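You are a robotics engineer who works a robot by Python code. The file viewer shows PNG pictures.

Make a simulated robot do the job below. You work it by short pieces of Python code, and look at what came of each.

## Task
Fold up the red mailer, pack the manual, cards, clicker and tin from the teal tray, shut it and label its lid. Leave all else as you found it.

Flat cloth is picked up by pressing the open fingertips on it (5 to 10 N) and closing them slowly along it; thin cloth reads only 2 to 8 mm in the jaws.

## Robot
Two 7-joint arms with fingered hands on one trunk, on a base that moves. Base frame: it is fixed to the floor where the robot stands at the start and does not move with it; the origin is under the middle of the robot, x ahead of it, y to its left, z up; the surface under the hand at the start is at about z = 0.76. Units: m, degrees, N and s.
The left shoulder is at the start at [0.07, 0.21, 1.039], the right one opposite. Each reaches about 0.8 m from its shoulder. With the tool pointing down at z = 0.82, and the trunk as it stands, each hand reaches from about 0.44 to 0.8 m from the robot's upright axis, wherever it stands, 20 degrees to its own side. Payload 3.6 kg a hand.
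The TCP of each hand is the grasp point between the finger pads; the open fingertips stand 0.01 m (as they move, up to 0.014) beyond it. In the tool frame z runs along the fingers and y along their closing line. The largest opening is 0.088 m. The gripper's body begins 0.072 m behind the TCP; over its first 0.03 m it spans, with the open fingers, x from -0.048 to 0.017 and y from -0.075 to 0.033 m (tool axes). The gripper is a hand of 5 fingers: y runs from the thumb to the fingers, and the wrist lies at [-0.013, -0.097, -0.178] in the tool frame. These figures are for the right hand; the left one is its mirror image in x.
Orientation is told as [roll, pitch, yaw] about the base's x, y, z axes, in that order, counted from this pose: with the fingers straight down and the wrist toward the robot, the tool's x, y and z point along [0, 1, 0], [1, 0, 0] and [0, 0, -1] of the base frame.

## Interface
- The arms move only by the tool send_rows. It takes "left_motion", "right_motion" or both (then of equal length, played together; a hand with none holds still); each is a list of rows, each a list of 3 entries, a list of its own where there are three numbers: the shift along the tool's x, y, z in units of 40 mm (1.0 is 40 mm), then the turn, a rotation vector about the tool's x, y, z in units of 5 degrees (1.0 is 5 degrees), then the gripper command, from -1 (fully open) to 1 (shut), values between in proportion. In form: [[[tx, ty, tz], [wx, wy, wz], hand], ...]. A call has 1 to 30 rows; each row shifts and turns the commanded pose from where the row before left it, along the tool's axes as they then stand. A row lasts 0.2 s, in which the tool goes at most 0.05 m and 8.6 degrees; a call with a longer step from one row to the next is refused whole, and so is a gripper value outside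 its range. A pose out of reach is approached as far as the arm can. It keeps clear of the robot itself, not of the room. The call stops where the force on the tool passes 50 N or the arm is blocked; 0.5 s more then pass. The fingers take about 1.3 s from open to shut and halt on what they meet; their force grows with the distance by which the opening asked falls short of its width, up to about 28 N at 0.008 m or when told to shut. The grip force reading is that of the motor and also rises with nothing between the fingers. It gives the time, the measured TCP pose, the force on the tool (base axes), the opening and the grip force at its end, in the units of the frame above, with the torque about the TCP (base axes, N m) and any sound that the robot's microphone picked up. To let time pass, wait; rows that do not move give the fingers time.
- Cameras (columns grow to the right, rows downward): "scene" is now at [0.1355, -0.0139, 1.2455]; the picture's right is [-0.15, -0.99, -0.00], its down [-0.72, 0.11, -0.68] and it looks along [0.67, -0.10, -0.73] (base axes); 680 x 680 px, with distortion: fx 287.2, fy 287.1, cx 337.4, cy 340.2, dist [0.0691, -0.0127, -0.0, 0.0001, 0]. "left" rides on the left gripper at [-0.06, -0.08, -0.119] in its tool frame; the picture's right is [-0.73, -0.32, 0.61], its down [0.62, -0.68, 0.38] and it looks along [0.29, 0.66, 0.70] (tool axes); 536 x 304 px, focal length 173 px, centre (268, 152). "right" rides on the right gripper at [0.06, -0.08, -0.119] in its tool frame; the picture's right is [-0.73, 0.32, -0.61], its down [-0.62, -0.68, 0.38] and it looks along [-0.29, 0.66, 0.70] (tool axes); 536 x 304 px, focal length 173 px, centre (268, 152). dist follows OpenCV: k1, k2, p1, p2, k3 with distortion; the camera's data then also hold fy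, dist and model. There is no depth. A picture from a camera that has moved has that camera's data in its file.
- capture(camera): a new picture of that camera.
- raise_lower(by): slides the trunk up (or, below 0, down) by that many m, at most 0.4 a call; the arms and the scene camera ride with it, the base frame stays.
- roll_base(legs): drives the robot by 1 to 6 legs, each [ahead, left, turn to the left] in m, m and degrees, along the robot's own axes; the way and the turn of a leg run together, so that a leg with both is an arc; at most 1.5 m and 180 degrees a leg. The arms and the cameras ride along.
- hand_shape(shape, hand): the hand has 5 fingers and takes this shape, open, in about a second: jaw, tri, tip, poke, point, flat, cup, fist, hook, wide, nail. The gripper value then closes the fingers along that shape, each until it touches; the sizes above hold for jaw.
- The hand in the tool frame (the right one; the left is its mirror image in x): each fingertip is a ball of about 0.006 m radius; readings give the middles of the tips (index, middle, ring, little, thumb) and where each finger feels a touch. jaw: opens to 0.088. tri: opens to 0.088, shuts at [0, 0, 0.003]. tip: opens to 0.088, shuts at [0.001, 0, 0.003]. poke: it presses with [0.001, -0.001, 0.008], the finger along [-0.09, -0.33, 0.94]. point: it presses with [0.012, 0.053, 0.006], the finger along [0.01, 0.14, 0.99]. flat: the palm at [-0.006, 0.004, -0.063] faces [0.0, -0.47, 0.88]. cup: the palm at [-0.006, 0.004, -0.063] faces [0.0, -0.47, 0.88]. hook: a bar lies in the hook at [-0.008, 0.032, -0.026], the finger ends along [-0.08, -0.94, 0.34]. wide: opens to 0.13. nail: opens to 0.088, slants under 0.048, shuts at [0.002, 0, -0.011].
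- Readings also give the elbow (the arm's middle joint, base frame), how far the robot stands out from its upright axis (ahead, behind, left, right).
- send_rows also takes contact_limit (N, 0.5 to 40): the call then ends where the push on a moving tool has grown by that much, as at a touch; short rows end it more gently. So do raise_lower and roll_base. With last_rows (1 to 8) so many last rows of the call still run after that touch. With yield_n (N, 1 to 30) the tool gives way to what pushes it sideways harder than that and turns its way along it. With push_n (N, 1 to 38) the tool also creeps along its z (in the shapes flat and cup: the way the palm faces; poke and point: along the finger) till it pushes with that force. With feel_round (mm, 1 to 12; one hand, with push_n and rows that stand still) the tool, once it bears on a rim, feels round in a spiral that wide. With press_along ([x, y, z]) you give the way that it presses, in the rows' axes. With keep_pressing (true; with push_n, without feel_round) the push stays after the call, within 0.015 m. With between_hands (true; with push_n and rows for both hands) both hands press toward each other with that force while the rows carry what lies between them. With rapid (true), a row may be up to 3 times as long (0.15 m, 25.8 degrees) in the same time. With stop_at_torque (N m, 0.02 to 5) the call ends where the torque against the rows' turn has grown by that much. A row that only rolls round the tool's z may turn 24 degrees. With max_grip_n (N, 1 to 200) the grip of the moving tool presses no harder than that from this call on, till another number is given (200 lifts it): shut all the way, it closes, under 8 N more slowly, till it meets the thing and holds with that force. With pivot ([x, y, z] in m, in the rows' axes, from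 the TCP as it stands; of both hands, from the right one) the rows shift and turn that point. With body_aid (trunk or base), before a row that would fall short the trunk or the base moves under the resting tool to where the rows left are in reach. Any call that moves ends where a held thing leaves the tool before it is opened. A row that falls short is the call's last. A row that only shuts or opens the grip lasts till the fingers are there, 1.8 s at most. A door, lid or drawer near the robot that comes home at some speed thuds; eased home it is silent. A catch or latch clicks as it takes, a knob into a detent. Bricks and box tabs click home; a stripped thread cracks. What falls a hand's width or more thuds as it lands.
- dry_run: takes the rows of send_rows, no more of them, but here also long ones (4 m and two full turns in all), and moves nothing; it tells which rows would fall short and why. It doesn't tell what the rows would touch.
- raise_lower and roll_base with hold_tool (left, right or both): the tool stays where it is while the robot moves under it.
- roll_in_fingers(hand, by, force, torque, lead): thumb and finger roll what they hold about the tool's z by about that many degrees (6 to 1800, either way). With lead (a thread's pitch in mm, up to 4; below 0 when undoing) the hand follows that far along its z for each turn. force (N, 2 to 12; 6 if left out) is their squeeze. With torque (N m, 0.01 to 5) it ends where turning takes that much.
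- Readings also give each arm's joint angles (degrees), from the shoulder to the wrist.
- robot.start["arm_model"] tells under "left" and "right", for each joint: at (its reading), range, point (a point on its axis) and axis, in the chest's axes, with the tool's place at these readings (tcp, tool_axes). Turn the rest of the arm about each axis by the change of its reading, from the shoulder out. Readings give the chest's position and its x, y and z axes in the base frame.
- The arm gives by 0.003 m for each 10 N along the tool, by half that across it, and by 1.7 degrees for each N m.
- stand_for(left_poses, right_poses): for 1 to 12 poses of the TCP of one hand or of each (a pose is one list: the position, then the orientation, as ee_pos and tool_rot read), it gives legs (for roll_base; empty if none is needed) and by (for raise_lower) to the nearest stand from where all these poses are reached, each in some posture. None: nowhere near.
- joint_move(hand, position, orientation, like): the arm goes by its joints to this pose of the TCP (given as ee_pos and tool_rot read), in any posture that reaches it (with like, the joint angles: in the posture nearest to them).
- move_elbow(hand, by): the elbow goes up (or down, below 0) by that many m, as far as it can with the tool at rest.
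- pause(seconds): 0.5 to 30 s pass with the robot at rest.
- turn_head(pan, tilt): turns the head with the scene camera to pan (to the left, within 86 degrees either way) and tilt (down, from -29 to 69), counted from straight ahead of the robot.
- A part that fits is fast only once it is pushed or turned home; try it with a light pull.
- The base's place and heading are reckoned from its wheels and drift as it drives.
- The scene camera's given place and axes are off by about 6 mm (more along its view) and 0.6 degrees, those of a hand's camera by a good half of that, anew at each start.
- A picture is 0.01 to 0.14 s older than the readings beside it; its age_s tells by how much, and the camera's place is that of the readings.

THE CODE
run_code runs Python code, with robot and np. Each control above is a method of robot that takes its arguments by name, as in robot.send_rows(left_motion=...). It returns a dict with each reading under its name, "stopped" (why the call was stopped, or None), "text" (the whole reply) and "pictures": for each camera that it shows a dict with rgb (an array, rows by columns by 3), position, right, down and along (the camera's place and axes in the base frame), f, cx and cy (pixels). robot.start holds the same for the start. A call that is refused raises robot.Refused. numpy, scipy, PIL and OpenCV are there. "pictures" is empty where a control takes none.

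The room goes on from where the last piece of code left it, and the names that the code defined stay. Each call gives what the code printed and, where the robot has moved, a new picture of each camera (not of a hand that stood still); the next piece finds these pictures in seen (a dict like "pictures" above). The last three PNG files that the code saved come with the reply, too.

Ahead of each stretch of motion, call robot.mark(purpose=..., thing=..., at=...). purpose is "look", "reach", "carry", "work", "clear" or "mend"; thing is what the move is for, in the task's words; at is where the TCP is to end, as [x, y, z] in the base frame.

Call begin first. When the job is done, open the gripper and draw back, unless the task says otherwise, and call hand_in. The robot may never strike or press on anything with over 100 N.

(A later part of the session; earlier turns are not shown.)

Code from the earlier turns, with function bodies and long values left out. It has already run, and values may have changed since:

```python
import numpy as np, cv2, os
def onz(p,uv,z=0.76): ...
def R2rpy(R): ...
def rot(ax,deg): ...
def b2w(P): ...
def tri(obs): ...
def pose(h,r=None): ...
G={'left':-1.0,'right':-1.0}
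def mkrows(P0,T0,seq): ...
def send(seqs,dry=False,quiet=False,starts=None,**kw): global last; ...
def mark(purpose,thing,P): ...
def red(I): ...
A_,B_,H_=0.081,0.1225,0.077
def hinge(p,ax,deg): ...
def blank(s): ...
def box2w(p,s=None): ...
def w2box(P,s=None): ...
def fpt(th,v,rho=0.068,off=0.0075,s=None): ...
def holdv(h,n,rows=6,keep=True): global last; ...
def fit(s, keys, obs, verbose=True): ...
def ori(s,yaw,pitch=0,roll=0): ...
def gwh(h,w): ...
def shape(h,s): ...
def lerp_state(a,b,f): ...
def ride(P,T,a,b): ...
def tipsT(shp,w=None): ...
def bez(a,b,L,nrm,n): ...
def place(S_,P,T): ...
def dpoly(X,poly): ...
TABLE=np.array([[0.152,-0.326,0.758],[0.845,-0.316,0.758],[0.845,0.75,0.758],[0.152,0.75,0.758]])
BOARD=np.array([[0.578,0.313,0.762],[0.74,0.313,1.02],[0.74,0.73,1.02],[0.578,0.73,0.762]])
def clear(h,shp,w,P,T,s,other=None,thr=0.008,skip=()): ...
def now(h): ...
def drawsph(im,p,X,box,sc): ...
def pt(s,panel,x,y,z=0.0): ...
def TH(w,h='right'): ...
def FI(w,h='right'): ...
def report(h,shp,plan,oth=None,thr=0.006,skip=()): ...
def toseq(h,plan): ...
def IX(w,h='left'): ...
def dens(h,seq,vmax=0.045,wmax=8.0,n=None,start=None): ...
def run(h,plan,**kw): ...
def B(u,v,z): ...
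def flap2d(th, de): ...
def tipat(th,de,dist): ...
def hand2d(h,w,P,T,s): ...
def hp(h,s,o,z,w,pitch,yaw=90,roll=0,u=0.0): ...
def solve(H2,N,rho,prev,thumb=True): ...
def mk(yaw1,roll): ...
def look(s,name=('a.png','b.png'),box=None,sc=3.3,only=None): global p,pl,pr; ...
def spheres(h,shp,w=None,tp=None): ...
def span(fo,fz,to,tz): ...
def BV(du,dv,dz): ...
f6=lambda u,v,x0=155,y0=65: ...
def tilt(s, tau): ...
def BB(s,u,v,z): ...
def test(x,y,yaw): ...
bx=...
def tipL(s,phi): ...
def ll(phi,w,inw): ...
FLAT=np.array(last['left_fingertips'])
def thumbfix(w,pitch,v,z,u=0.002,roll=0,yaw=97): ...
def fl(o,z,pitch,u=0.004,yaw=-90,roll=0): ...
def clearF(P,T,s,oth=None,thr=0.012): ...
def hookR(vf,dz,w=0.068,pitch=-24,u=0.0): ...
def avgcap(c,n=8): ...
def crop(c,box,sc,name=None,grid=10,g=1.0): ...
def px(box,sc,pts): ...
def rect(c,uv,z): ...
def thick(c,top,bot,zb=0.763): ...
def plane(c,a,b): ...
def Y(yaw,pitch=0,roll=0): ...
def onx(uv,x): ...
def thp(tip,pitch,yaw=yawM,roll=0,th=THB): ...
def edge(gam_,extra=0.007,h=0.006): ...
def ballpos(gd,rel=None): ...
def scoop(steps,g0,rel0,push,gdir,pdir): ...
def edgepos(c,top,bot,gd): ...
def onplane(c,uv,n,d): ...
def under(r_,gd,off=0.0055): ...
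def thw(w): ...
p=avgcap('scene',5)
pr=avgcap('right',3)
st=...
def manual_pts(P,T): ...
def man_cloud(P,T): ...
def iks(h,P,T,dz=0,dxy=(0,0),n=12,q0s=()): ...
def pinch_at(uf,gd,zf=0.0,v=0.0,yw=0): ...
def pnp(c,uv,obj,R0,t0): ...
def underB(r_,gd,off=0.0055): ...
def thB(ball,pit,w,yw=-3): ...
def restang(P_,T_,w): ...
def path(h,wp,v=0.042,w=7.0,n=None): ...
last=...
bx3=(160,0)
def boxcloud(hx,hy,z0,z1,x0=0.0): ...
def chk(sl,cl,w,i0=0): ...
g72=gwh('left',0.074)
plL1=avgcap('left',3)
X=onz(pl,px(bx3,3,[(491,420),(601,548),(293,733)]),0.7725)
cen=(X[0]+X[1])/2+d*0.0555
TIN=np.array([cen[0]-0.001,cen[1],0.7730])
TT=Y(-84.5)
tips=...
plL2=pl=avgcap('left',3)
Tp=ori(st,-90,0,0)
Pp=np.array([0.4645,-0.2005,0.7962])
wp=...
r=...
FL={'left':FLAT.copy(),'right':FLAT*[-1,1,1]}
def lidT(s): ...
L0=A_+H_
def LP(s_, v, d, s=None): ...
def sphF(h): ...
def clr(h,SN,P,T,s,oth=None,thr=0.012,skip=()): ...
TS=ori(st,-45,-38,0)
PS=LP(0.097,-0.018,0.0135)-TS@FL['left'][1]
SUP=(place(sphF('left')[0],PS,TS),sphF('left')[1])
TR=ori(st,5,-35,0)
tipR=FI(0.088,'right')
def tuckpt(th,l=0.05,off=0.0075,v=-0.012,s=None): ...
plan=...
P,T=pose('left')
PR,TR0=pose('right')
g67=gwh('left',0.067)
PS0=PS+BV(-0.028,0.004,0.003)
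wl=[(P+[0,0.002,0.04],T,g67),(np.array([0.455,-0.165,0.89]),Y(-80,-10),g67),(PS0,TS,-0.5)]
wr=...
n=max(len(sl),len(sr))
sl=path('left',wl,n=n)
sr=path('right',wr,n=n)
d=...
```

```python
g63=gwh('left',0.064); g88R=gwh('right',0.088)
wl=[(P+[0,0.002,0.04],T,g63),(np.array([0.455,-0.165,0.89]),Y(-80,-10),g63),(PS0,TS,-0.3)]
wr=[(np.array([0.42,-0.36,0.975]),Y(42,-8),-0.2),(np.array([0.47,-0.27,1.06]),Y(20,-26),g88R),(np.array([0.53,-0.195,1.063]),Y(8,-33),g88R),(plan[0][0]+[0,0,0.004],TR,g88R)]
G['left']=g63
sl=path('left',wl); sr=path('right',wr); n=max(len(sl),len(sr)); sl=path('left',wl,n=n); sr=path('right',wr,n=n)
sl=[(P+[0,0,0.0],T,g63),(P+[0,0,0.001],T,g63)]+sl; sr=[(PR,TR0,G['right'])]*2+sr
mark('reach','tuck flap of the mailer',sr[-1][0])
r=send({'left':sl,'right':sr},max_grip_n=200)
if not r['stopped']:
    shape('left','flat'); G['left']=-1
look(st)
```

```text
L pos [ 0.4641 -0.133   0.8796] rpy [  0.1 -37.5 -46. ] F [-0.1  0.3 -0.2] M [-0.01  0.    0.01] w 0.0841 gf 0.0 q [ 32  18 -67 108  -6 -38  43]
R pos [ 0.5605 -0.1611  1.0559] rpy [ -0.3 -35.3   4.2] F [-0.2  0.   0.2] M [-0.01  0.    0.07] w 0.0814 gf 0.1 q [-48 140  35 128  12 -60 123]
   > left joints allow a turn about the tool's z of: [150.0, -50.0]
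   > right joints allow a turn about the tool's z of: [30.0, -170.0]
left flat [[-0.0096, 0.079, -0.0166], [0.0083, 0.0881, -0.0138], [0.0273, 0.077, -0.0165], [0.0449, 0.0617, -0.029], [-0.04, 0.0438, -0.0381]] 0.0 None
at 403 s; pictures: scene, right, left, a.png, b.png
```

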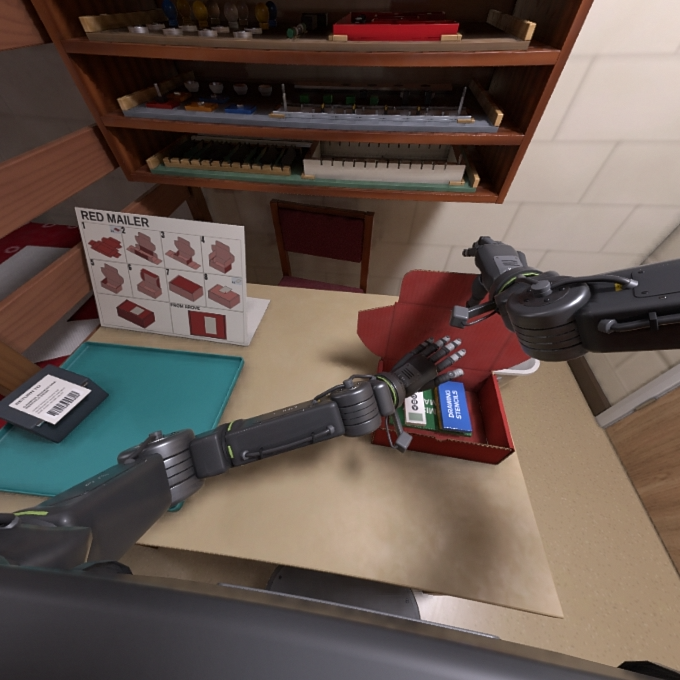

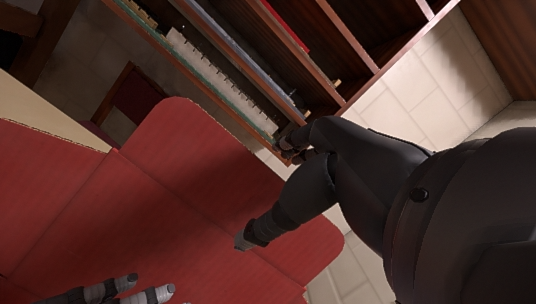

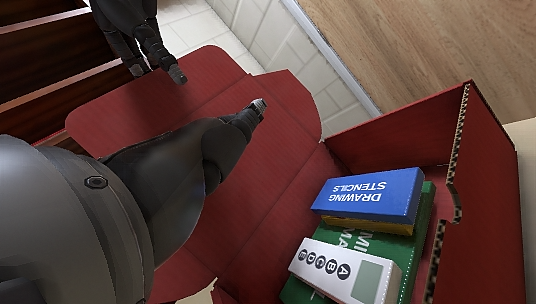

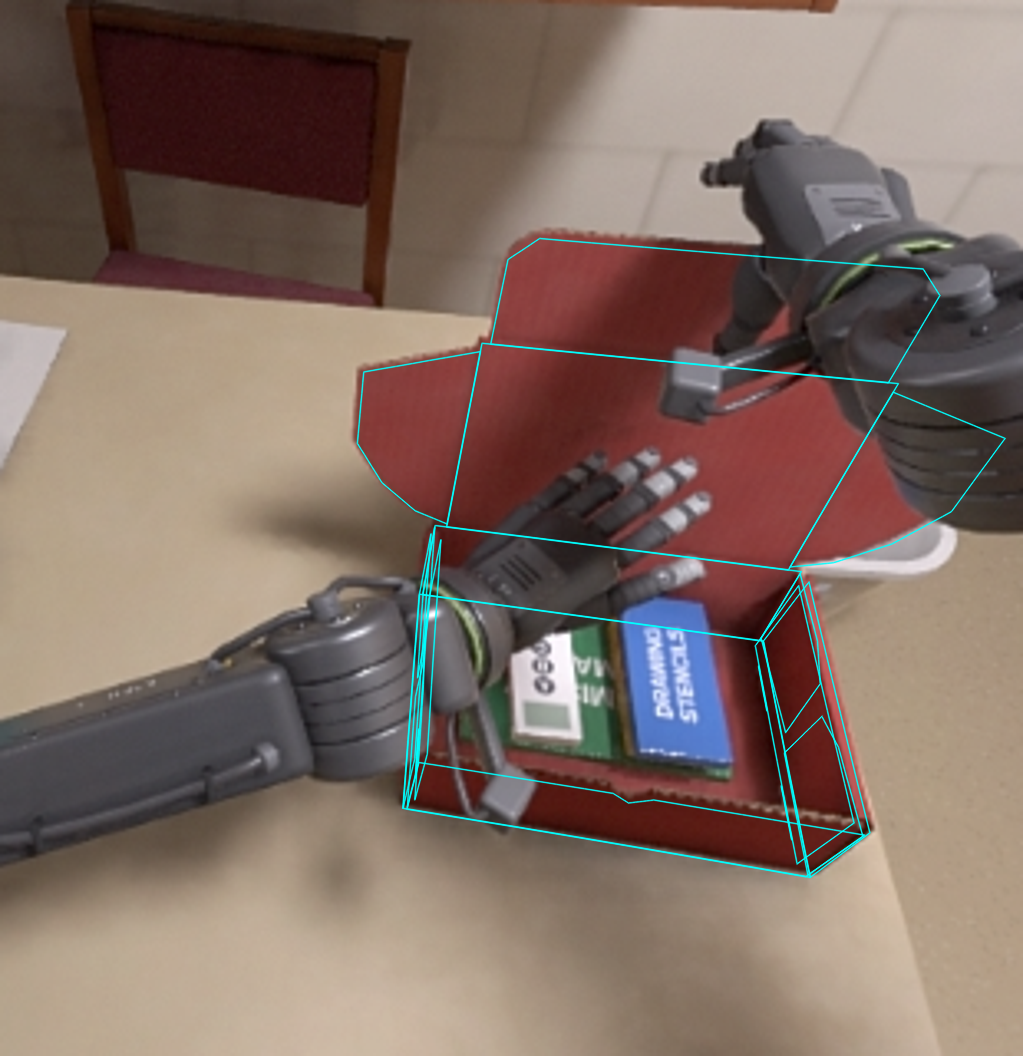

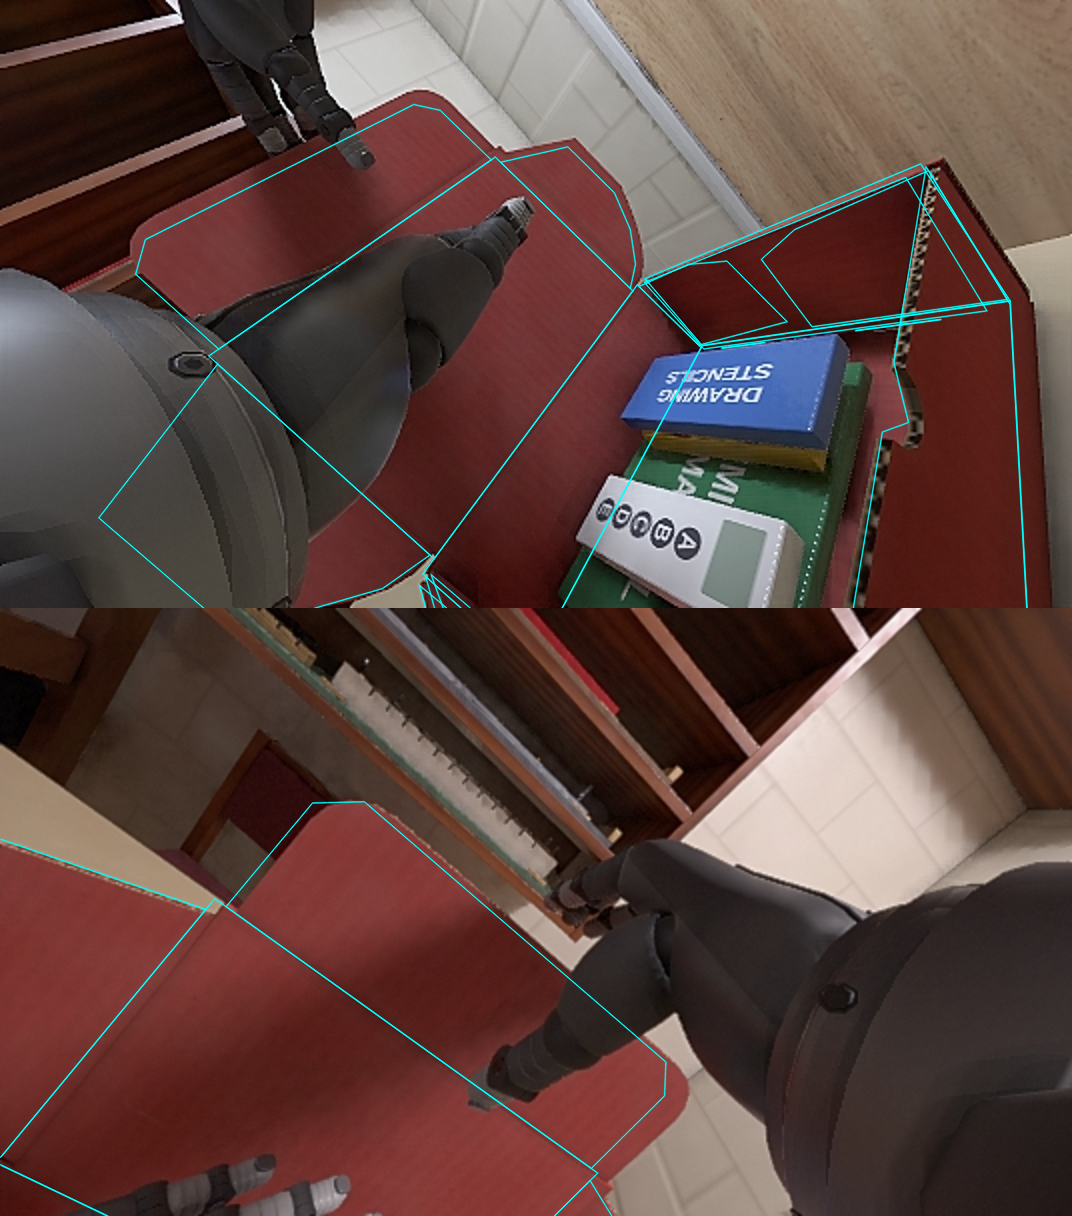

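```python
print('elbows',b2w(last['left_elbow']),b2w(last['right_elbow']),last['chest position'])
FL['left']=np.array(last['left_fingertips']); FL['right']=FL['left']*[-1,1,1]
z2=np.array([0,0])
st=fit(st,['x','y','yaw','b','f','lid'],[(p,np.array([260,200]),3,[('base',0,402,806),('base',1,812,876),('lid',1,480,340),('dL',4,358,369),('f',3,630,797),('sR',1,875,830)]),
 (pl,z2,2,[('lid',2,503,150),('dR',4,575,139),('base',1,1031,303),('sR',1,943,159),('f',3,921,421)]),
 (pr,z2,2,[('lid',1,215,913-608),('lid',2,612,1186-608)])])
Rb=rot([0,0,1],st['yaw'])
print('crease',LP(0.157,0,0),'tri lid corner',tri([(pl,(503/2-.5,150/2-.5)),(pr,(612/2-.5,578/2-.5))]),LP(0.157,-0.114,0))
TS=ori(st,-45,-38,0); PS=LP(0.097,-0.018,0.0135)-TS@FL['left'][1]
X=PS+FL['left']@TS.T; dmin=min((np.linalg.inv(lidT(st))@np.r_[x,1])[2] for x in X); PS=PS+BV(dmin-0.0078,0,0)
print('support',PS,clr('left',sphF('left'),PS,TS,st))
plan=[(tuckpt(0,0.075,0.028)-TR@tipR,0),(tuckpt(0,0.058,0.020)-TR@tipR,0)]+[(tuckpt(t)-TR@tipR,t) for t in (3,15,28,41,54,67,80,92,102,108)]
PL,TL=pose('left')
sl=[(PL+(PS-PL)*0.6,TS,-1),(PL+(PS-PL)*0.92,TS,-1)]+[(PS,TS,-1)]*10
sr=[(P_,TR,g88R) for P_,t in plan]
send({'left':sl,'right':sr},dry=True)
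```

```text
elbows [0.234  0.2775 0.9205] [ 0.2693 -0.396   1.3192] [0.0379, -0.266, 1.1734]
{'x': 0.4361, 'y': -0.1734, 'yaw': 2.2598, 'b': 81.9534, 'f': 102.7529, 'efR': 90, 'ebR': 90, 'ebL': 90, 'efL': 90, 'lid': -1.7612, 'sR': 90, 'iR': 180, 'sL': 90, 'iL': 180} res [-11.5 -11.  -21.7 -19.2 -17.8  -3.7 -13.9  -3.1 -17.5 -20.1 -22.6 -16.7
   1.3   0.6  -0.3   2.    4.7 -20.1   6.1 -16.7  -1.1 -29.7  -0.9   8.6
  -0.6  -0.3]
crease [ 0.5545 -0.1687  0.9924] tri lid corner (array([ 0.5574, -0.2787,  0.9941]), [0.0005, 0.0005]) [ 0.559  -0.2826  0.9924]
support [ 0.4803 -0.1524  0.8705] ['lid:f2_8 1']
every row is in reach
left fingertips at the last pose, as now bent (base frame): [[0.569, -0.389, 0.934], [0.588, -0.38, 0.939], [0.592, -0.36, 0.937], [0.586, -0.333, 0.931], [0.525, -0.387, 0.93]]
right fingertips at the last pose, as now bent (base frame): [[0.558, -0.365, 0.991], [0.563, -0.378, 0.991], [0.565, -0.393, 0.993], [0.556, -0.408, 1.006], [0.479, -0.386, 0.936]]
at 405 s; pictures: scene
```

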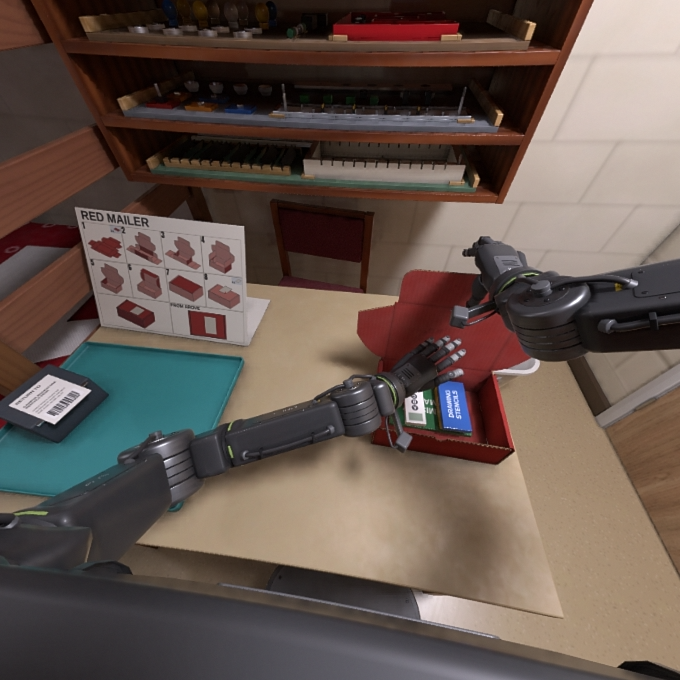

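```python
print(bx)
st.update(x=0.4524,y=-0.155,yaw=-0.9,b=83.5,f=89,lid=-0.5)
st=fit(st,['x','y','yaw','b','f','lid'],[(p,np.array(bx[:2]),3.3,[('base',0,402,806),('base',1,812,876),('lid',1,480,340),('dL',4,358,369),('f',3,630,797),('sR',1,875,830)]),
 (pl,z2,2,[('lid',2,503,150),('dR',4,575,139),('base',1,1031,303),('sR',1,943,159),('f',3,921,421)]),
 (pr,z2,2,[('lid',1,215,913-608),('lid',2,612,1186-608)])])
Rb=rot([0,0,1],st['yaw'])
print('crease',LP(0.157,0,0),LP(0.157,-0.114,0))
TS=ori(st,-45,-38,0); PS=LP(0.097,-0.018,0.0135)-TS@FL['left'][1]
X=PS+FL['left']@TS.T; dmin=min((np.linalg.inv(lidT(st))@np.r_[x,1])[2] for x in X); PS=PS+BV(dmin-0.0078,0,0)
print('support',PS,clr('left',sphF('left'),PS,TS,st))
TR=ori(st,5,-35,0)
plan=[(tuckpt(0,0.075,0.028)-TR@tipR,0),(tuckpt(0,0.058,0.020)-TR@tipR,0)]+[(tuckpt(t)-TR@tipR,t) for t in (3,15,28,41,54,67,80,92,102,108)]
sl=[(PL+(PS-PL)*0.6,TS,-1),(PL+(PS-PL)*0.92,TS,-1)]+[(PS,TS,-1)]*10
sr=[(P_,TR,g88R) for P_,t in plan]
send({'left':sl,'right':sr},dry=True)
```

```text
(250, 200, 560, 520)
{'x': 0.4496, 'y': -0.1565, 'yaw': -2.0646, 'b': 80.2818, 'f': 89.5431, 'efR': 90, 'ebR': 90, 'ebL': 90, 'efL': 90, 'lid': 5.1469, 'sR': 90, 'iR': 180, 'sL': 90, 'iL': 180} res [ 0.1  0.7 -0.2  3.   2.4  2.   3.4  1.  -0.6  2.8 -1.1  3.7 -1.1 -0.6
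 -0.5  0.2 -0.9 -2.6 -2.2 -1.5 -0.6  1.   0.8 -3.6 -3.6  2.1]
crease [ 0.556  -0.1603  0.9939] [ 0.5519 -0.2743  0.9939]
support [ 0.4889 -0.1387  0.87  ] ['lid:f2_8 1']
right hand would fall short: row 11 (row 11: joint 1, 4, 6 at its end (1 is at the shoulder); short by 0.01 m and 1.0 degrees; another posture of the arm reaches the last pose; with body_aid the robot looks for a place from which the rows are in reach)
left fingertips at the last pose, as now bent (base frame): [[0.573, -0.377, 0.934], [0.592, -0.369, 0.939], [0.598, -0.35, 0.936], [0.594, -0.322, 0.93], [0.529, -0.372, 0.93]]
right fingertips at the last pose, as now bent (base frame): [[0.558, -0.353, 0.987], [0.562, -0.366, 0.988], [0.564, -0.381, 0.99], [0.555, -0.395, 1.003], [0.478, -0.372, 0.933]]
at 408 s; pictures: scene
```

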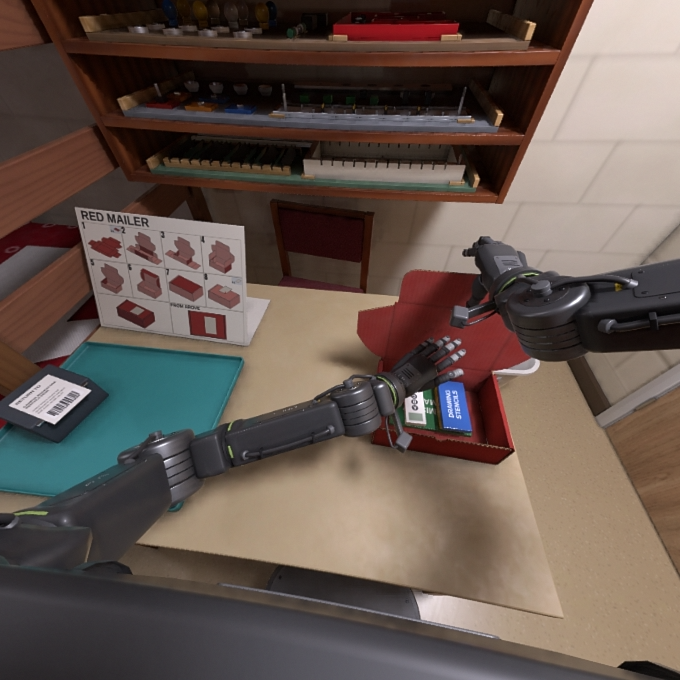

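```python
st.update(x=0.451,y=-0.156,yaw=-1.2,b=82,lid=2.5,f=89.5); Rb=rot([0,0,1],st['yaw']); print(LP(0.157,0,0))
TS=ori(st,-45,-38,0); PS=LP(0.097,-0.018,0.0135)-TS@FL['left'][1]
X=PS+FL['left']@TS.T; dmin=min((np.linalg.inv(lidT(st))@np.r_[x,1])[2] for x in X); PS=PS+BV(dmin-0.0078,0,0)
ths=(3,15,28,41,54,67,80,92,102,108)
def stroke(yw1,p1):
    out=[(tuckpt(0,0.075,0.028)-TR@tipR,TR,g88R),(tuckpt(0,0.058,0.020)-TR@tipR,TR,g88R)]
    for t in ths:
        x=t/108; T_=ori(st,5+(yw1-5)*x,-35+(p1+35)*x); out.append((tuckpt(t)-T_@tipR,T_,g88R))
    return out
sl=[(PL+(PS-PL)*0.6,TS,-1),(PL+(PS-PL)*0.92,TS,-1)]+[(PS,TS,-1)]*10
for yw1,p1 in ((5,-25),(5,-15),(18,-25)):
    sr=stroke(yw1,p1); r=robot.dry_run(right_motion=mkrows(*pose('right'),sr)); print(yw1,p1,r['text'].split('\n')[0][:200])
    s=dict(st); s['tuck']=108; print(clr('right',spheres('right','jaw',0.088),sr[-1][0],sr[-1][1],s,(place(sphF('left')[0],PS,TS),sphF('left')[1])),clr('left',sphF('left'),PS,TS,s))
```

```text
[ 0.5577 -0.1582  0.994 ]
5 -25 every row is in reach
['tuck:f1_8 0', 'HAND f0_8-f0_4 28'] ['lid:f2_8 1']
5 -15 every row is in reach
['tuck:f1_8 0', 'HAND f0_8-f0_4 28'] ['lid:f2_8 1']
18 -25 every row is in reach
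['tuck:f1_8 0', 'HAND f0_8-f0_4 27'] ['lid:f2_8 1']
at 411 s; pictures: scene
```

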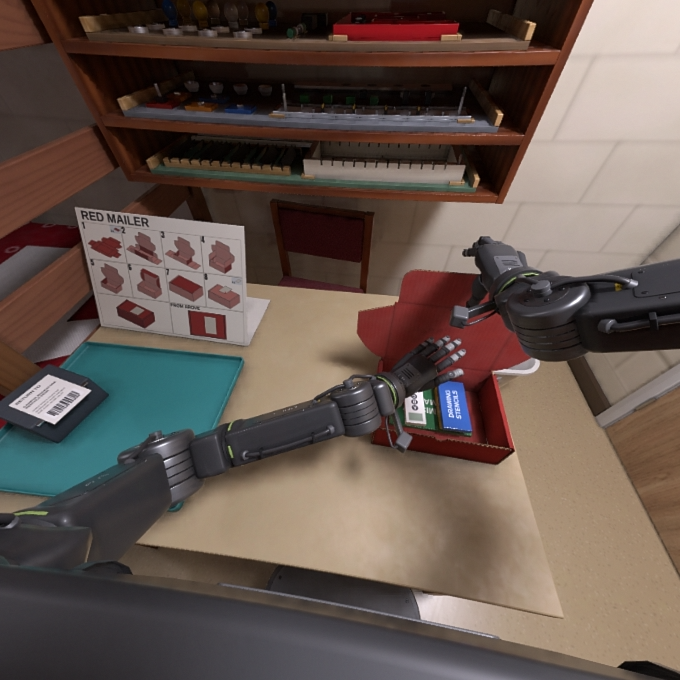

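```python
sr=stroke(7,-21)
mark('work','tuck flap of the mailer',sr[-1][0])
r=send({'left':sl,'right':sr})
st['tuck']=108
look(st)
```

```text
L pos [ 0.4889 -0.1382  0.8699] rpy [  1.  -38.1 -46.9] F [-1.9 -0.8  0.6] M [ 0.02 -0.23 -0.04] w 0.0 gf 0.1 q [ 33  16 -66 101  -5 -33  43]
R pos [ 0.4608 -0.1655  0.9766] rpy [  0.1 -21.7   5.6] F [0.9 0.2 6.3] M [-0.02 -0.34  0.04] w 0.0809 gf 0.0 q [-52 136  30 143  13 -65 123]
   > left_touch: [-, -, [0.0347, 0.0865, -0.0181], -, -]
   > right_touch: [[0.0039, 0.0463, 0.0074], [-0.0128, 0.0577, 0.0078], -, -, -]
   > left joints allow a turn about the tool's z of: [160.0, -40.0]
   > right joints allow a turn about the tool's z of: [20.0, -180.0]
at 417 s; pictures: scene, right, left, a.png, b.png
```

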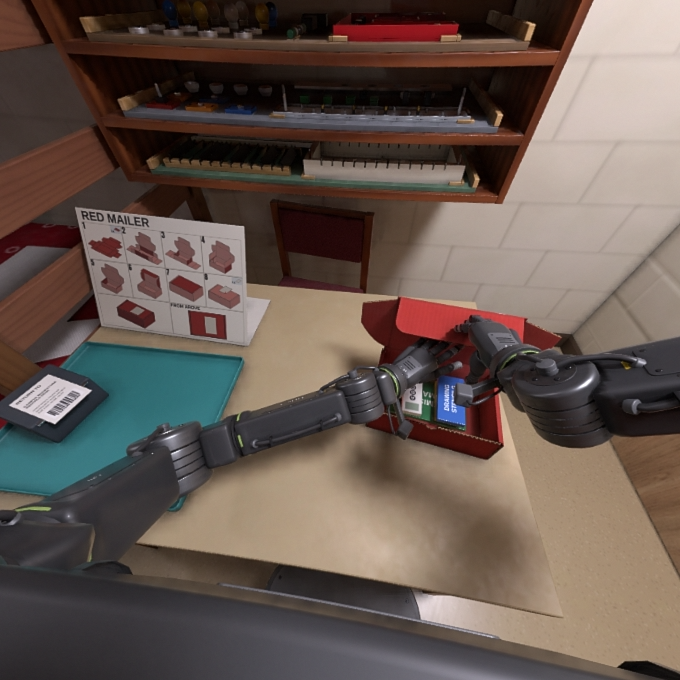

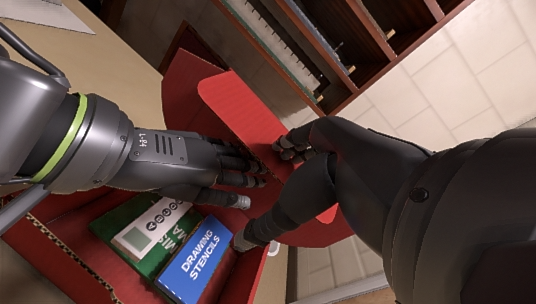

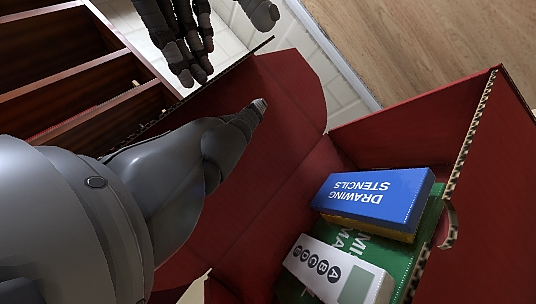

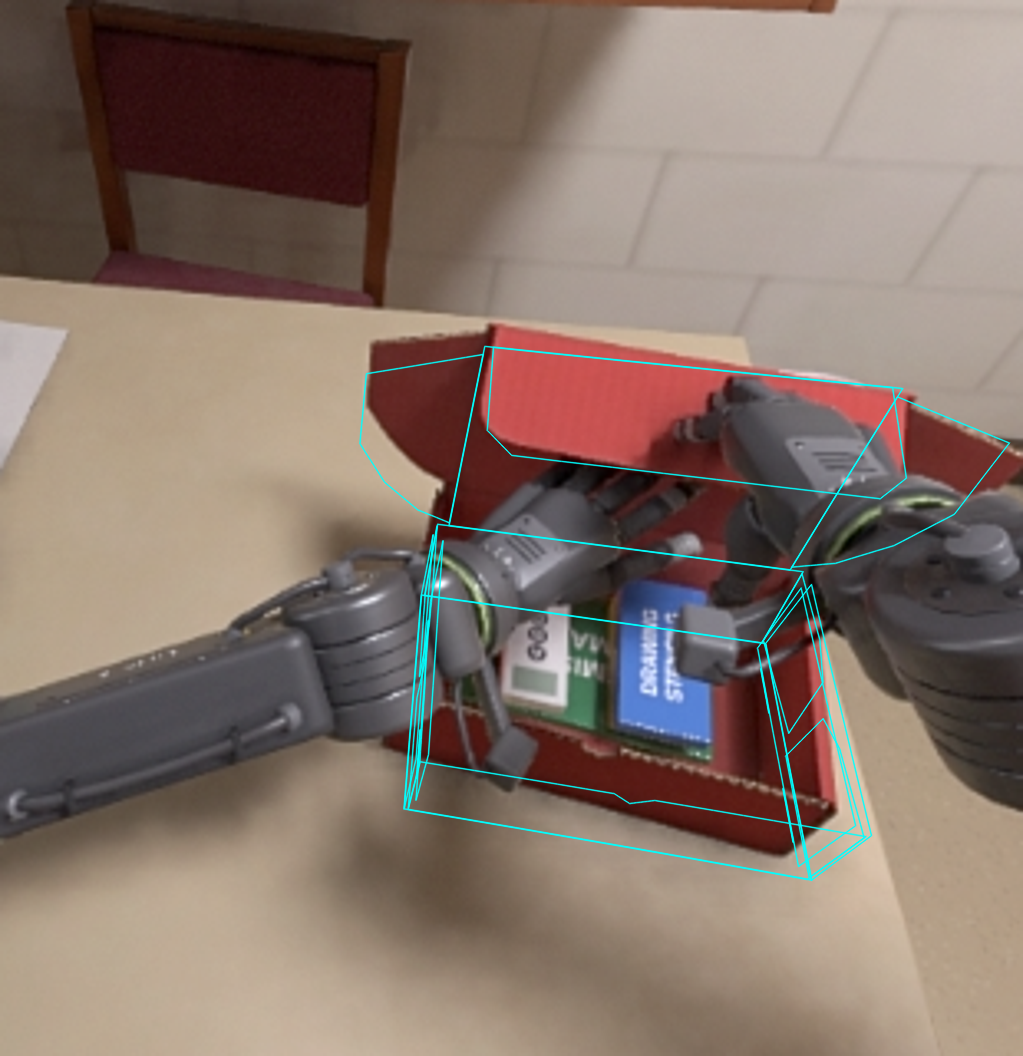

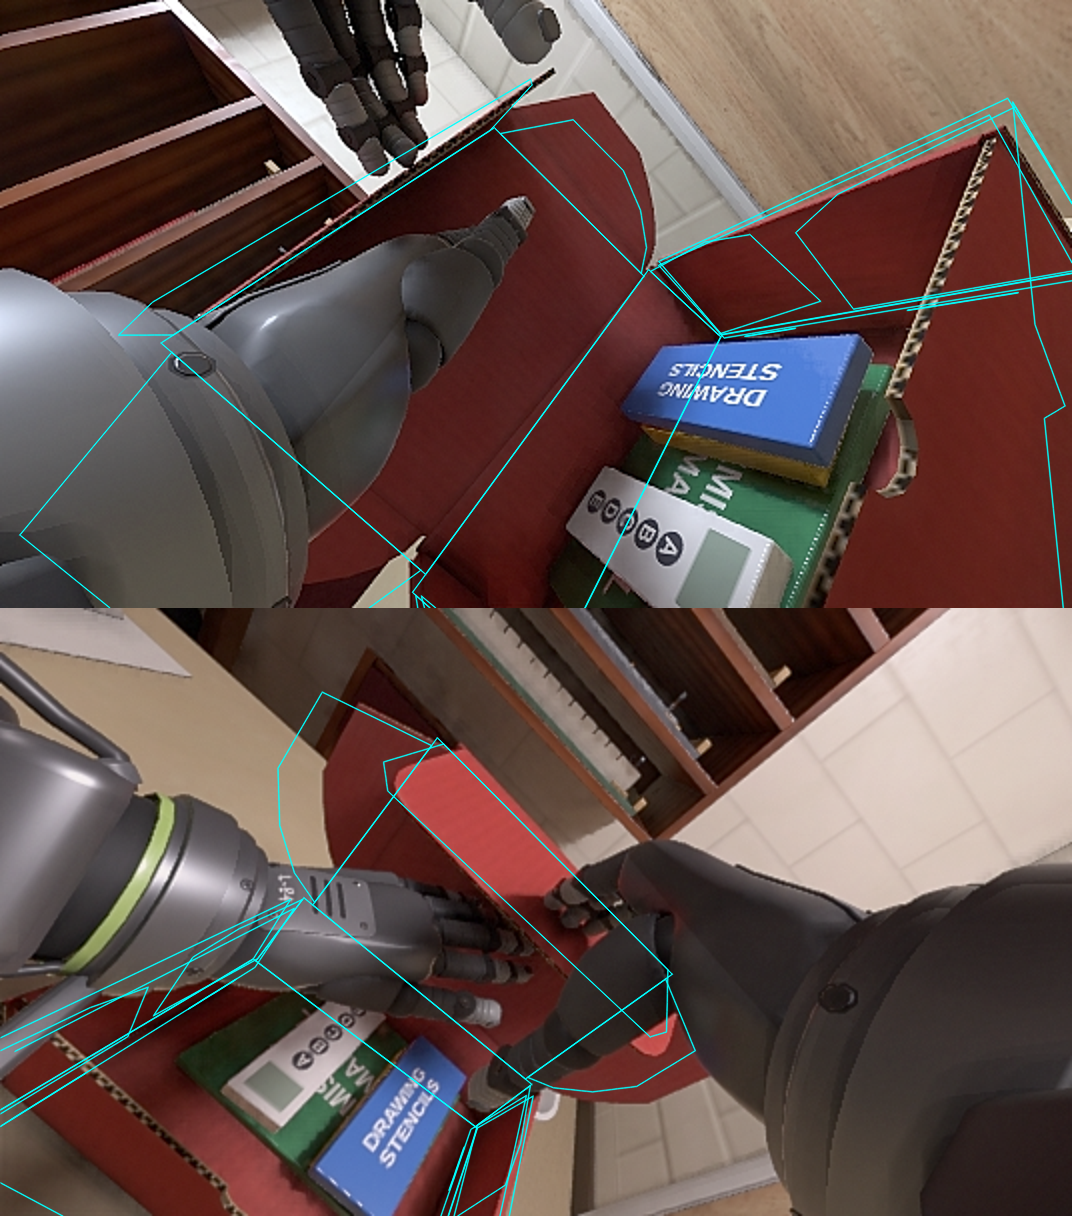

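```python
st=fit(st,['x','y','yaw','b','f','lid','tuck'],[(p,np.array(bx[:2]),3.3,[('base',0,384,742),('base',1,783,856),('lid',1,491,324),('dL',4,370,342),('lid',2,915,397),('f',3,598,753),('sR',1,836,812),('tuck',2,510,448)]),
 (pl,z2,2,[('lid',2,507,110),('dR',4,593,93),('sR',1,1003,127),('tuck',3,552,72)]),
 (pr,z2,2,[('lid',1,462,747-608),('dL',4,358,704-608),('tuck',2,395,795-608)])])
Rb=rot([0,0,1],st['yaw'])
look(st,box=(330,250,580,480),sc=4.2)
```

```text
{'x': 0.4698, 'y': -0.1505, 'yaw': -9.3396, 'b': 94.49, 'f': 96.0603, 'efR': 90, 'ebR': 90, 'ebL': 90, 'efL': 90, 'lid': -9.3761, 'sR': 90, 'iR': 180, 'sL': 90, 'iL': 180, 'tuck': 114.2366} res [-0.   2.2 -1.7  4.2  2.3  1.5  4.   1.3  2.   4.  -0.4 -0.  -1.   3.8
 -1.2 -1.7 -0.6 -1.4 -0.3  0.  -2.4 -1.  -3.9  1.9 -2.8 -0.3  0.5  1.
 -0.5  0.3]
at 417 s; pictures: a.png, b.png
```

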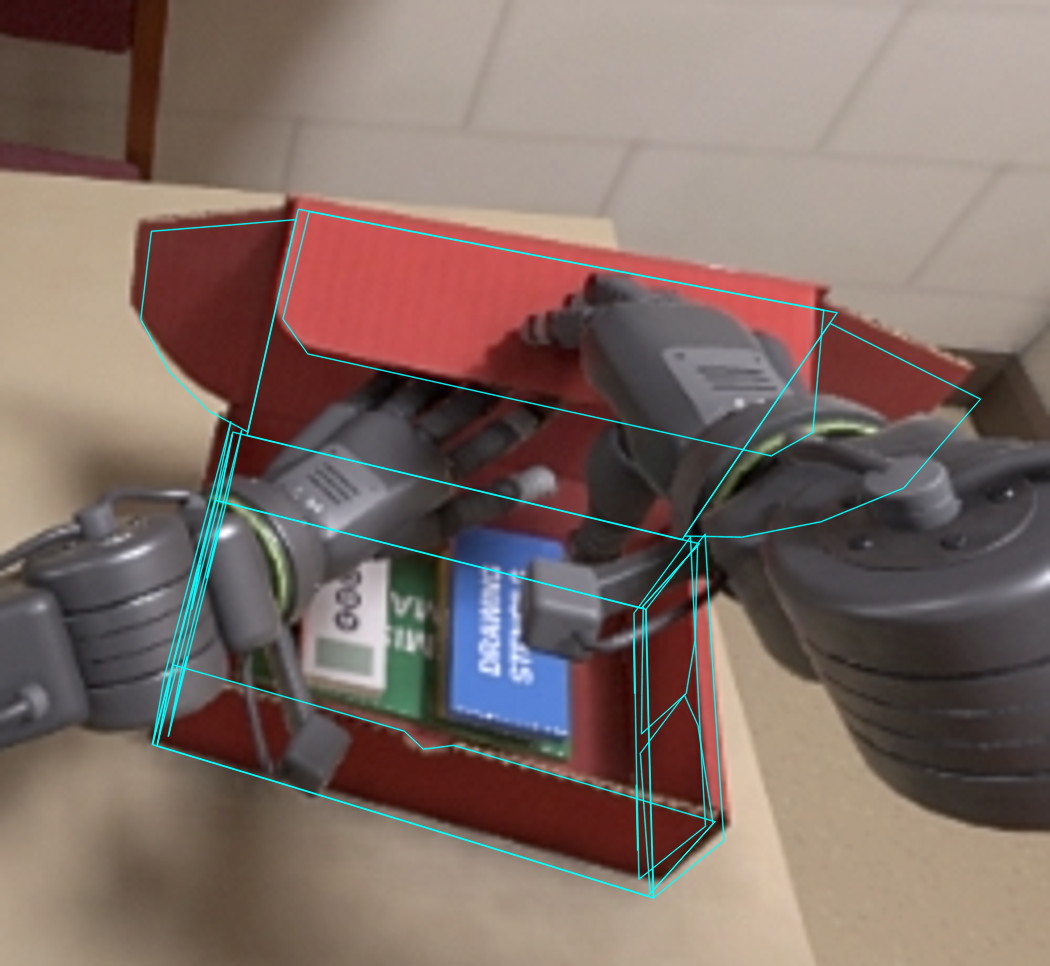

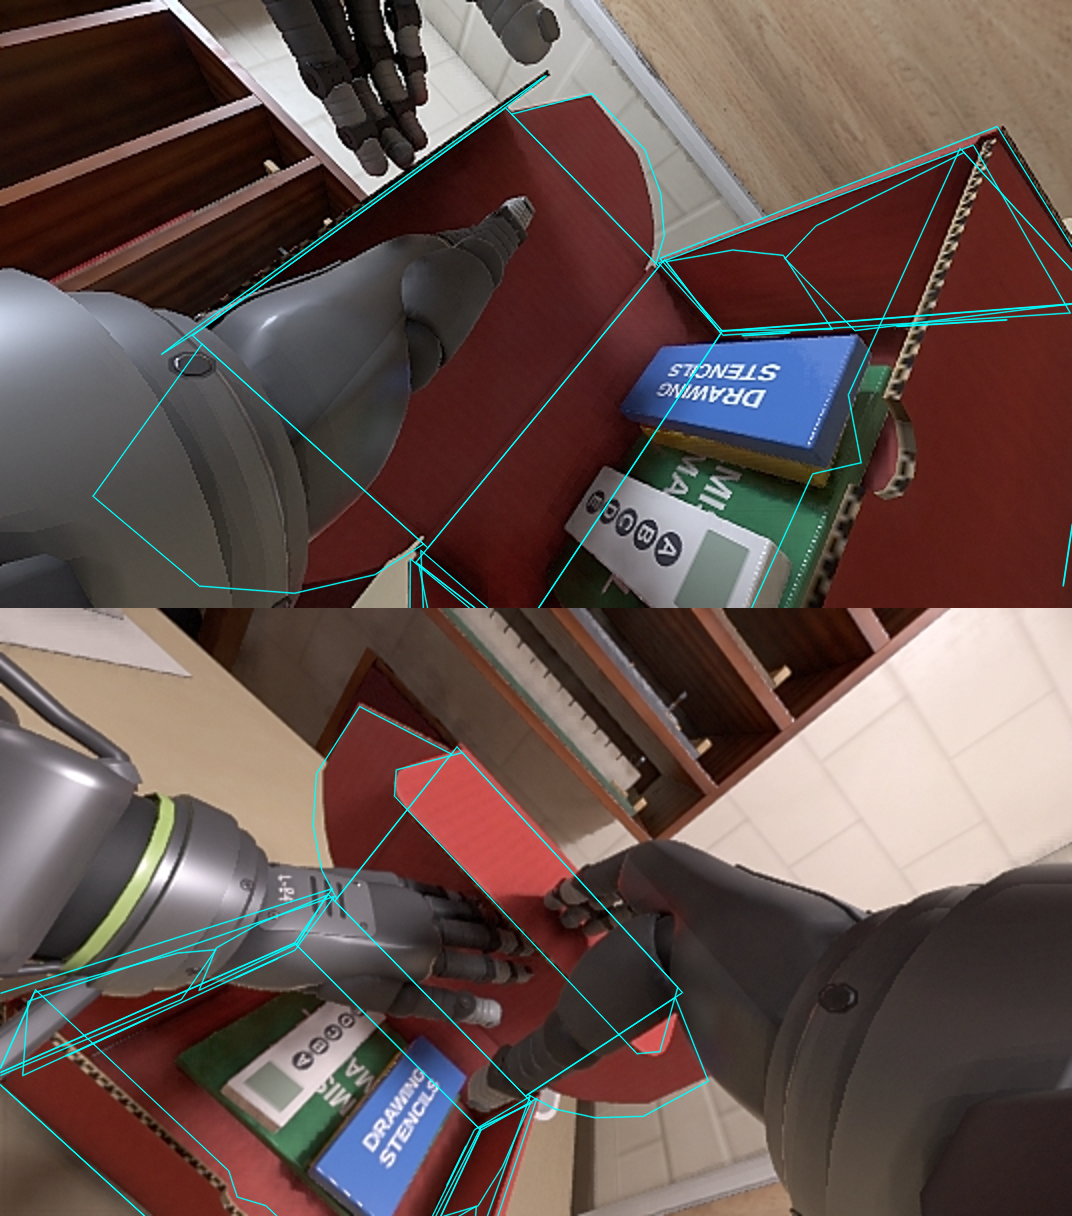

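```python
st.update(x=0.472,y=-0.149,yaw=-9.0,b=90,lid=-4,f=90,tuck=58); Rb=rot([0,0,1],st['yaw'])
fT=np.array([0,0.8,0.6]); nT=np.array([0,-0.6,0.8])
def padT(h,beta,pp,s=None):
    s=s or st; sg=1 if h=='left' else -1; b_=np.radians(beta); q_=np.radians(pp)
    n=np.array([-np.sin(b_),-sg*np.cos(b_),0]); hh=np.array([np.cos(b_),-sg*np.sin(b_),0]); f_=hh*np.cos(q_)-np.array([0,0,1])*np.sin(q_)
    Rs=rot([0,0,1],s['yaw']); f_=Rs@f_; n=Rs@n
    return np.c_[np.cross(f_,n),f_,n]@np.c_[[1,0,0],fT,nT].T, Rs@hh, n
VC=0.110; DF=0.068
def flappt(h,phi,d,s_=0.10,off=0.0,s=None):
    sg=1 if h=='left' else -1; t=np.radians(phi)
    return LP(s_,sg*(VC+d*np.cos(t)+off*np.sin(t)),d*np.sin(t)-off*np.cos(t),s)
def pad_edge(h,phi,beta,lam=0.022,gap=0.0,pp=25,s_=0.097,s=None):
    T_,hh,n=padT(h,beta,pp,s); tip=flappt(h,phi,DF,s_,0,s)+lam*hh-(0.0075+gap)*n
    return tip-T_@FL[h][1],T_
def pad_tip(h,phi,beta,d=0.045,pp=25,s_=0.097,s=None):
    T_,hh,n=padT(h,beta,pp,s); return flappt(h,phi,d,s_,0.0078,s)-T_@FL[h][1],T_
def fold_plan(h):
    return [(pad_edge(h,0,35,0.022,0.008),0)]+[(pad_edge(h,ph,be),ph) for ph,be in ((0,35),(10,34),(22,30),(35,26),(48,24),(62,22))]+[(pad_tip(h,ph,be),ph) for ph,be in ((75,19),(86,16),(96,14))]
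for h in('left','right'):
    print(h,'pre',[np.round(x,3) for x in (pad_edge(h,0,35,0.022,0.03)[0],R2rpy(pad_edge(h,0,35)[1]))])
    for (P_,T_),ph in fold_plan(h):
        s=dict(st); s['dL']=s['dR']=ph; print(ph,np.round(P_,3),clr(h,sphF(h),P_,T_,s,None,0.012))
    for k in (0,6,9):
        o=iks(h,*fold_plan(h)[k][0],n=6); print('  ik',o[:2])
```

```text
left pre [array([0.546, 0.016, 0.969]), array([-74.369,  19.761,  -4.391])]
0 [ 0.531 -0.     0.969] ['dL:f2_8 5']
0 [ 0.525 -0.006  0.969] ['dL:f2_8 -1']
10 [ 0.514 -0.006  0.97 ] ['dL:f2_8 -1']
22 [ 0.501 -0.012  0.971] ['dL:f2_8 -2']
35 [ 0.489 -0.021  0.972] ['dL:f2_8 -3']
48 [ 0.477 -0.032  0.973] ['dL:f2_8 -4']
62 [ 0.466 -0.046  0.973] ['dL:f2_8 -5']
75 [ 0.461 -0.06   0.972] ['dL:f0_8 -5']
86 [ 0.459 -0.072  0.972] ['dL:f0_8 -4']
96 [ 0.458 -0.082  0.972] ['dL:f0_8 -4']
  ik [(42, [79, 45, -100, 102, 94, -8, 80], [0.3, 0.4, 1.12]), (42, [57, 44, -71, 102, 83, -25, 79], [0.27, 0.4, 1.05])]
  ik [(21, [52, 42, -74, 123, 20, -39, 143], [0.27, 0.39, 1.03]), (21, [52, 42, -75, 123, 19, -39, 144], [0.27, 0.39, 1.03])]
  ik [(20, [26, 22, -51, 124, 11, -59, 125], [0.21, 0.3, 0.92]), (19, [15, 11, -40, 124, 12, -62, 107], [0.17, 0.25, 0.89])]
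right pre [array([ 0.492, -0.328,  0.969]), array([ 74.369,  19.761, -13.609])]
0 [ 0.482 -0.309  0.969] ['dR:f2_8 5']
0 [ 0.478 -0.301  0.969] ['dR:f2_8 -1']
10 [ 0.468 -0.298  0.97 ] ['dR:f2_8 -1']
22 [ 0.457 -0.288  0.971] ['dR:f2_8 -2']
35 [ 0.448 -0.275  0.972] ['dR:f2_8 -3']
48 [ 0.44  -0.262  0.973] ['dR:f2_8 -4']
62 [ 0.435 -0.246  0.973] ['dR:f2_8 -5']
75 [ 0.434 -0.23   0.972] ['dR:f0_8 -5']
86 [ 0.436 -0.218  0.972] ['dR:f0_8 -4']
96 [ 0.438 -0.208  0.972] ['dR:f0_8 -4']
  ik [(39, [-11, 69, 3, 105, 119, -37, 38], [0.07, -0.5, 1.06]), (1, [118, 86, -146, 105, 0, 23, 171], [0.11, -0.52, 1.17])]
  ik [(13, [-18, 34, 21, 131, 66, -55, 74], [0.02, -0.39, 0.93]), (1, [118, 98, -146, 131, -163, 10, -29], [0.06, -0.52, 1.14])]
  ik [(1, [100, 86, -135, 139, 163, 32, 12], [0.11, -0.52, 1.16]), (1, [-13, 82, -17, 139, -3, -30, 171], [0.08, -0.51, 1.12])]
at 417 s; pictures: none, as the robot has not moved
```

```python
print(st)
look(st)
```

```text
{'x': 0.472, 'y': -0.149, 'yaw': -9.0, 'b': 90, 'f': 90, 'efR': 90, 'ebR': 90, 'ebL': 90, 'efL': 90, 'lid': -4, 'sR': 90, 'iR': 180, 'sL': 90, 'iL': 180, 'tuck': 58}
at 417 s; pictures: a.png, b.png
```

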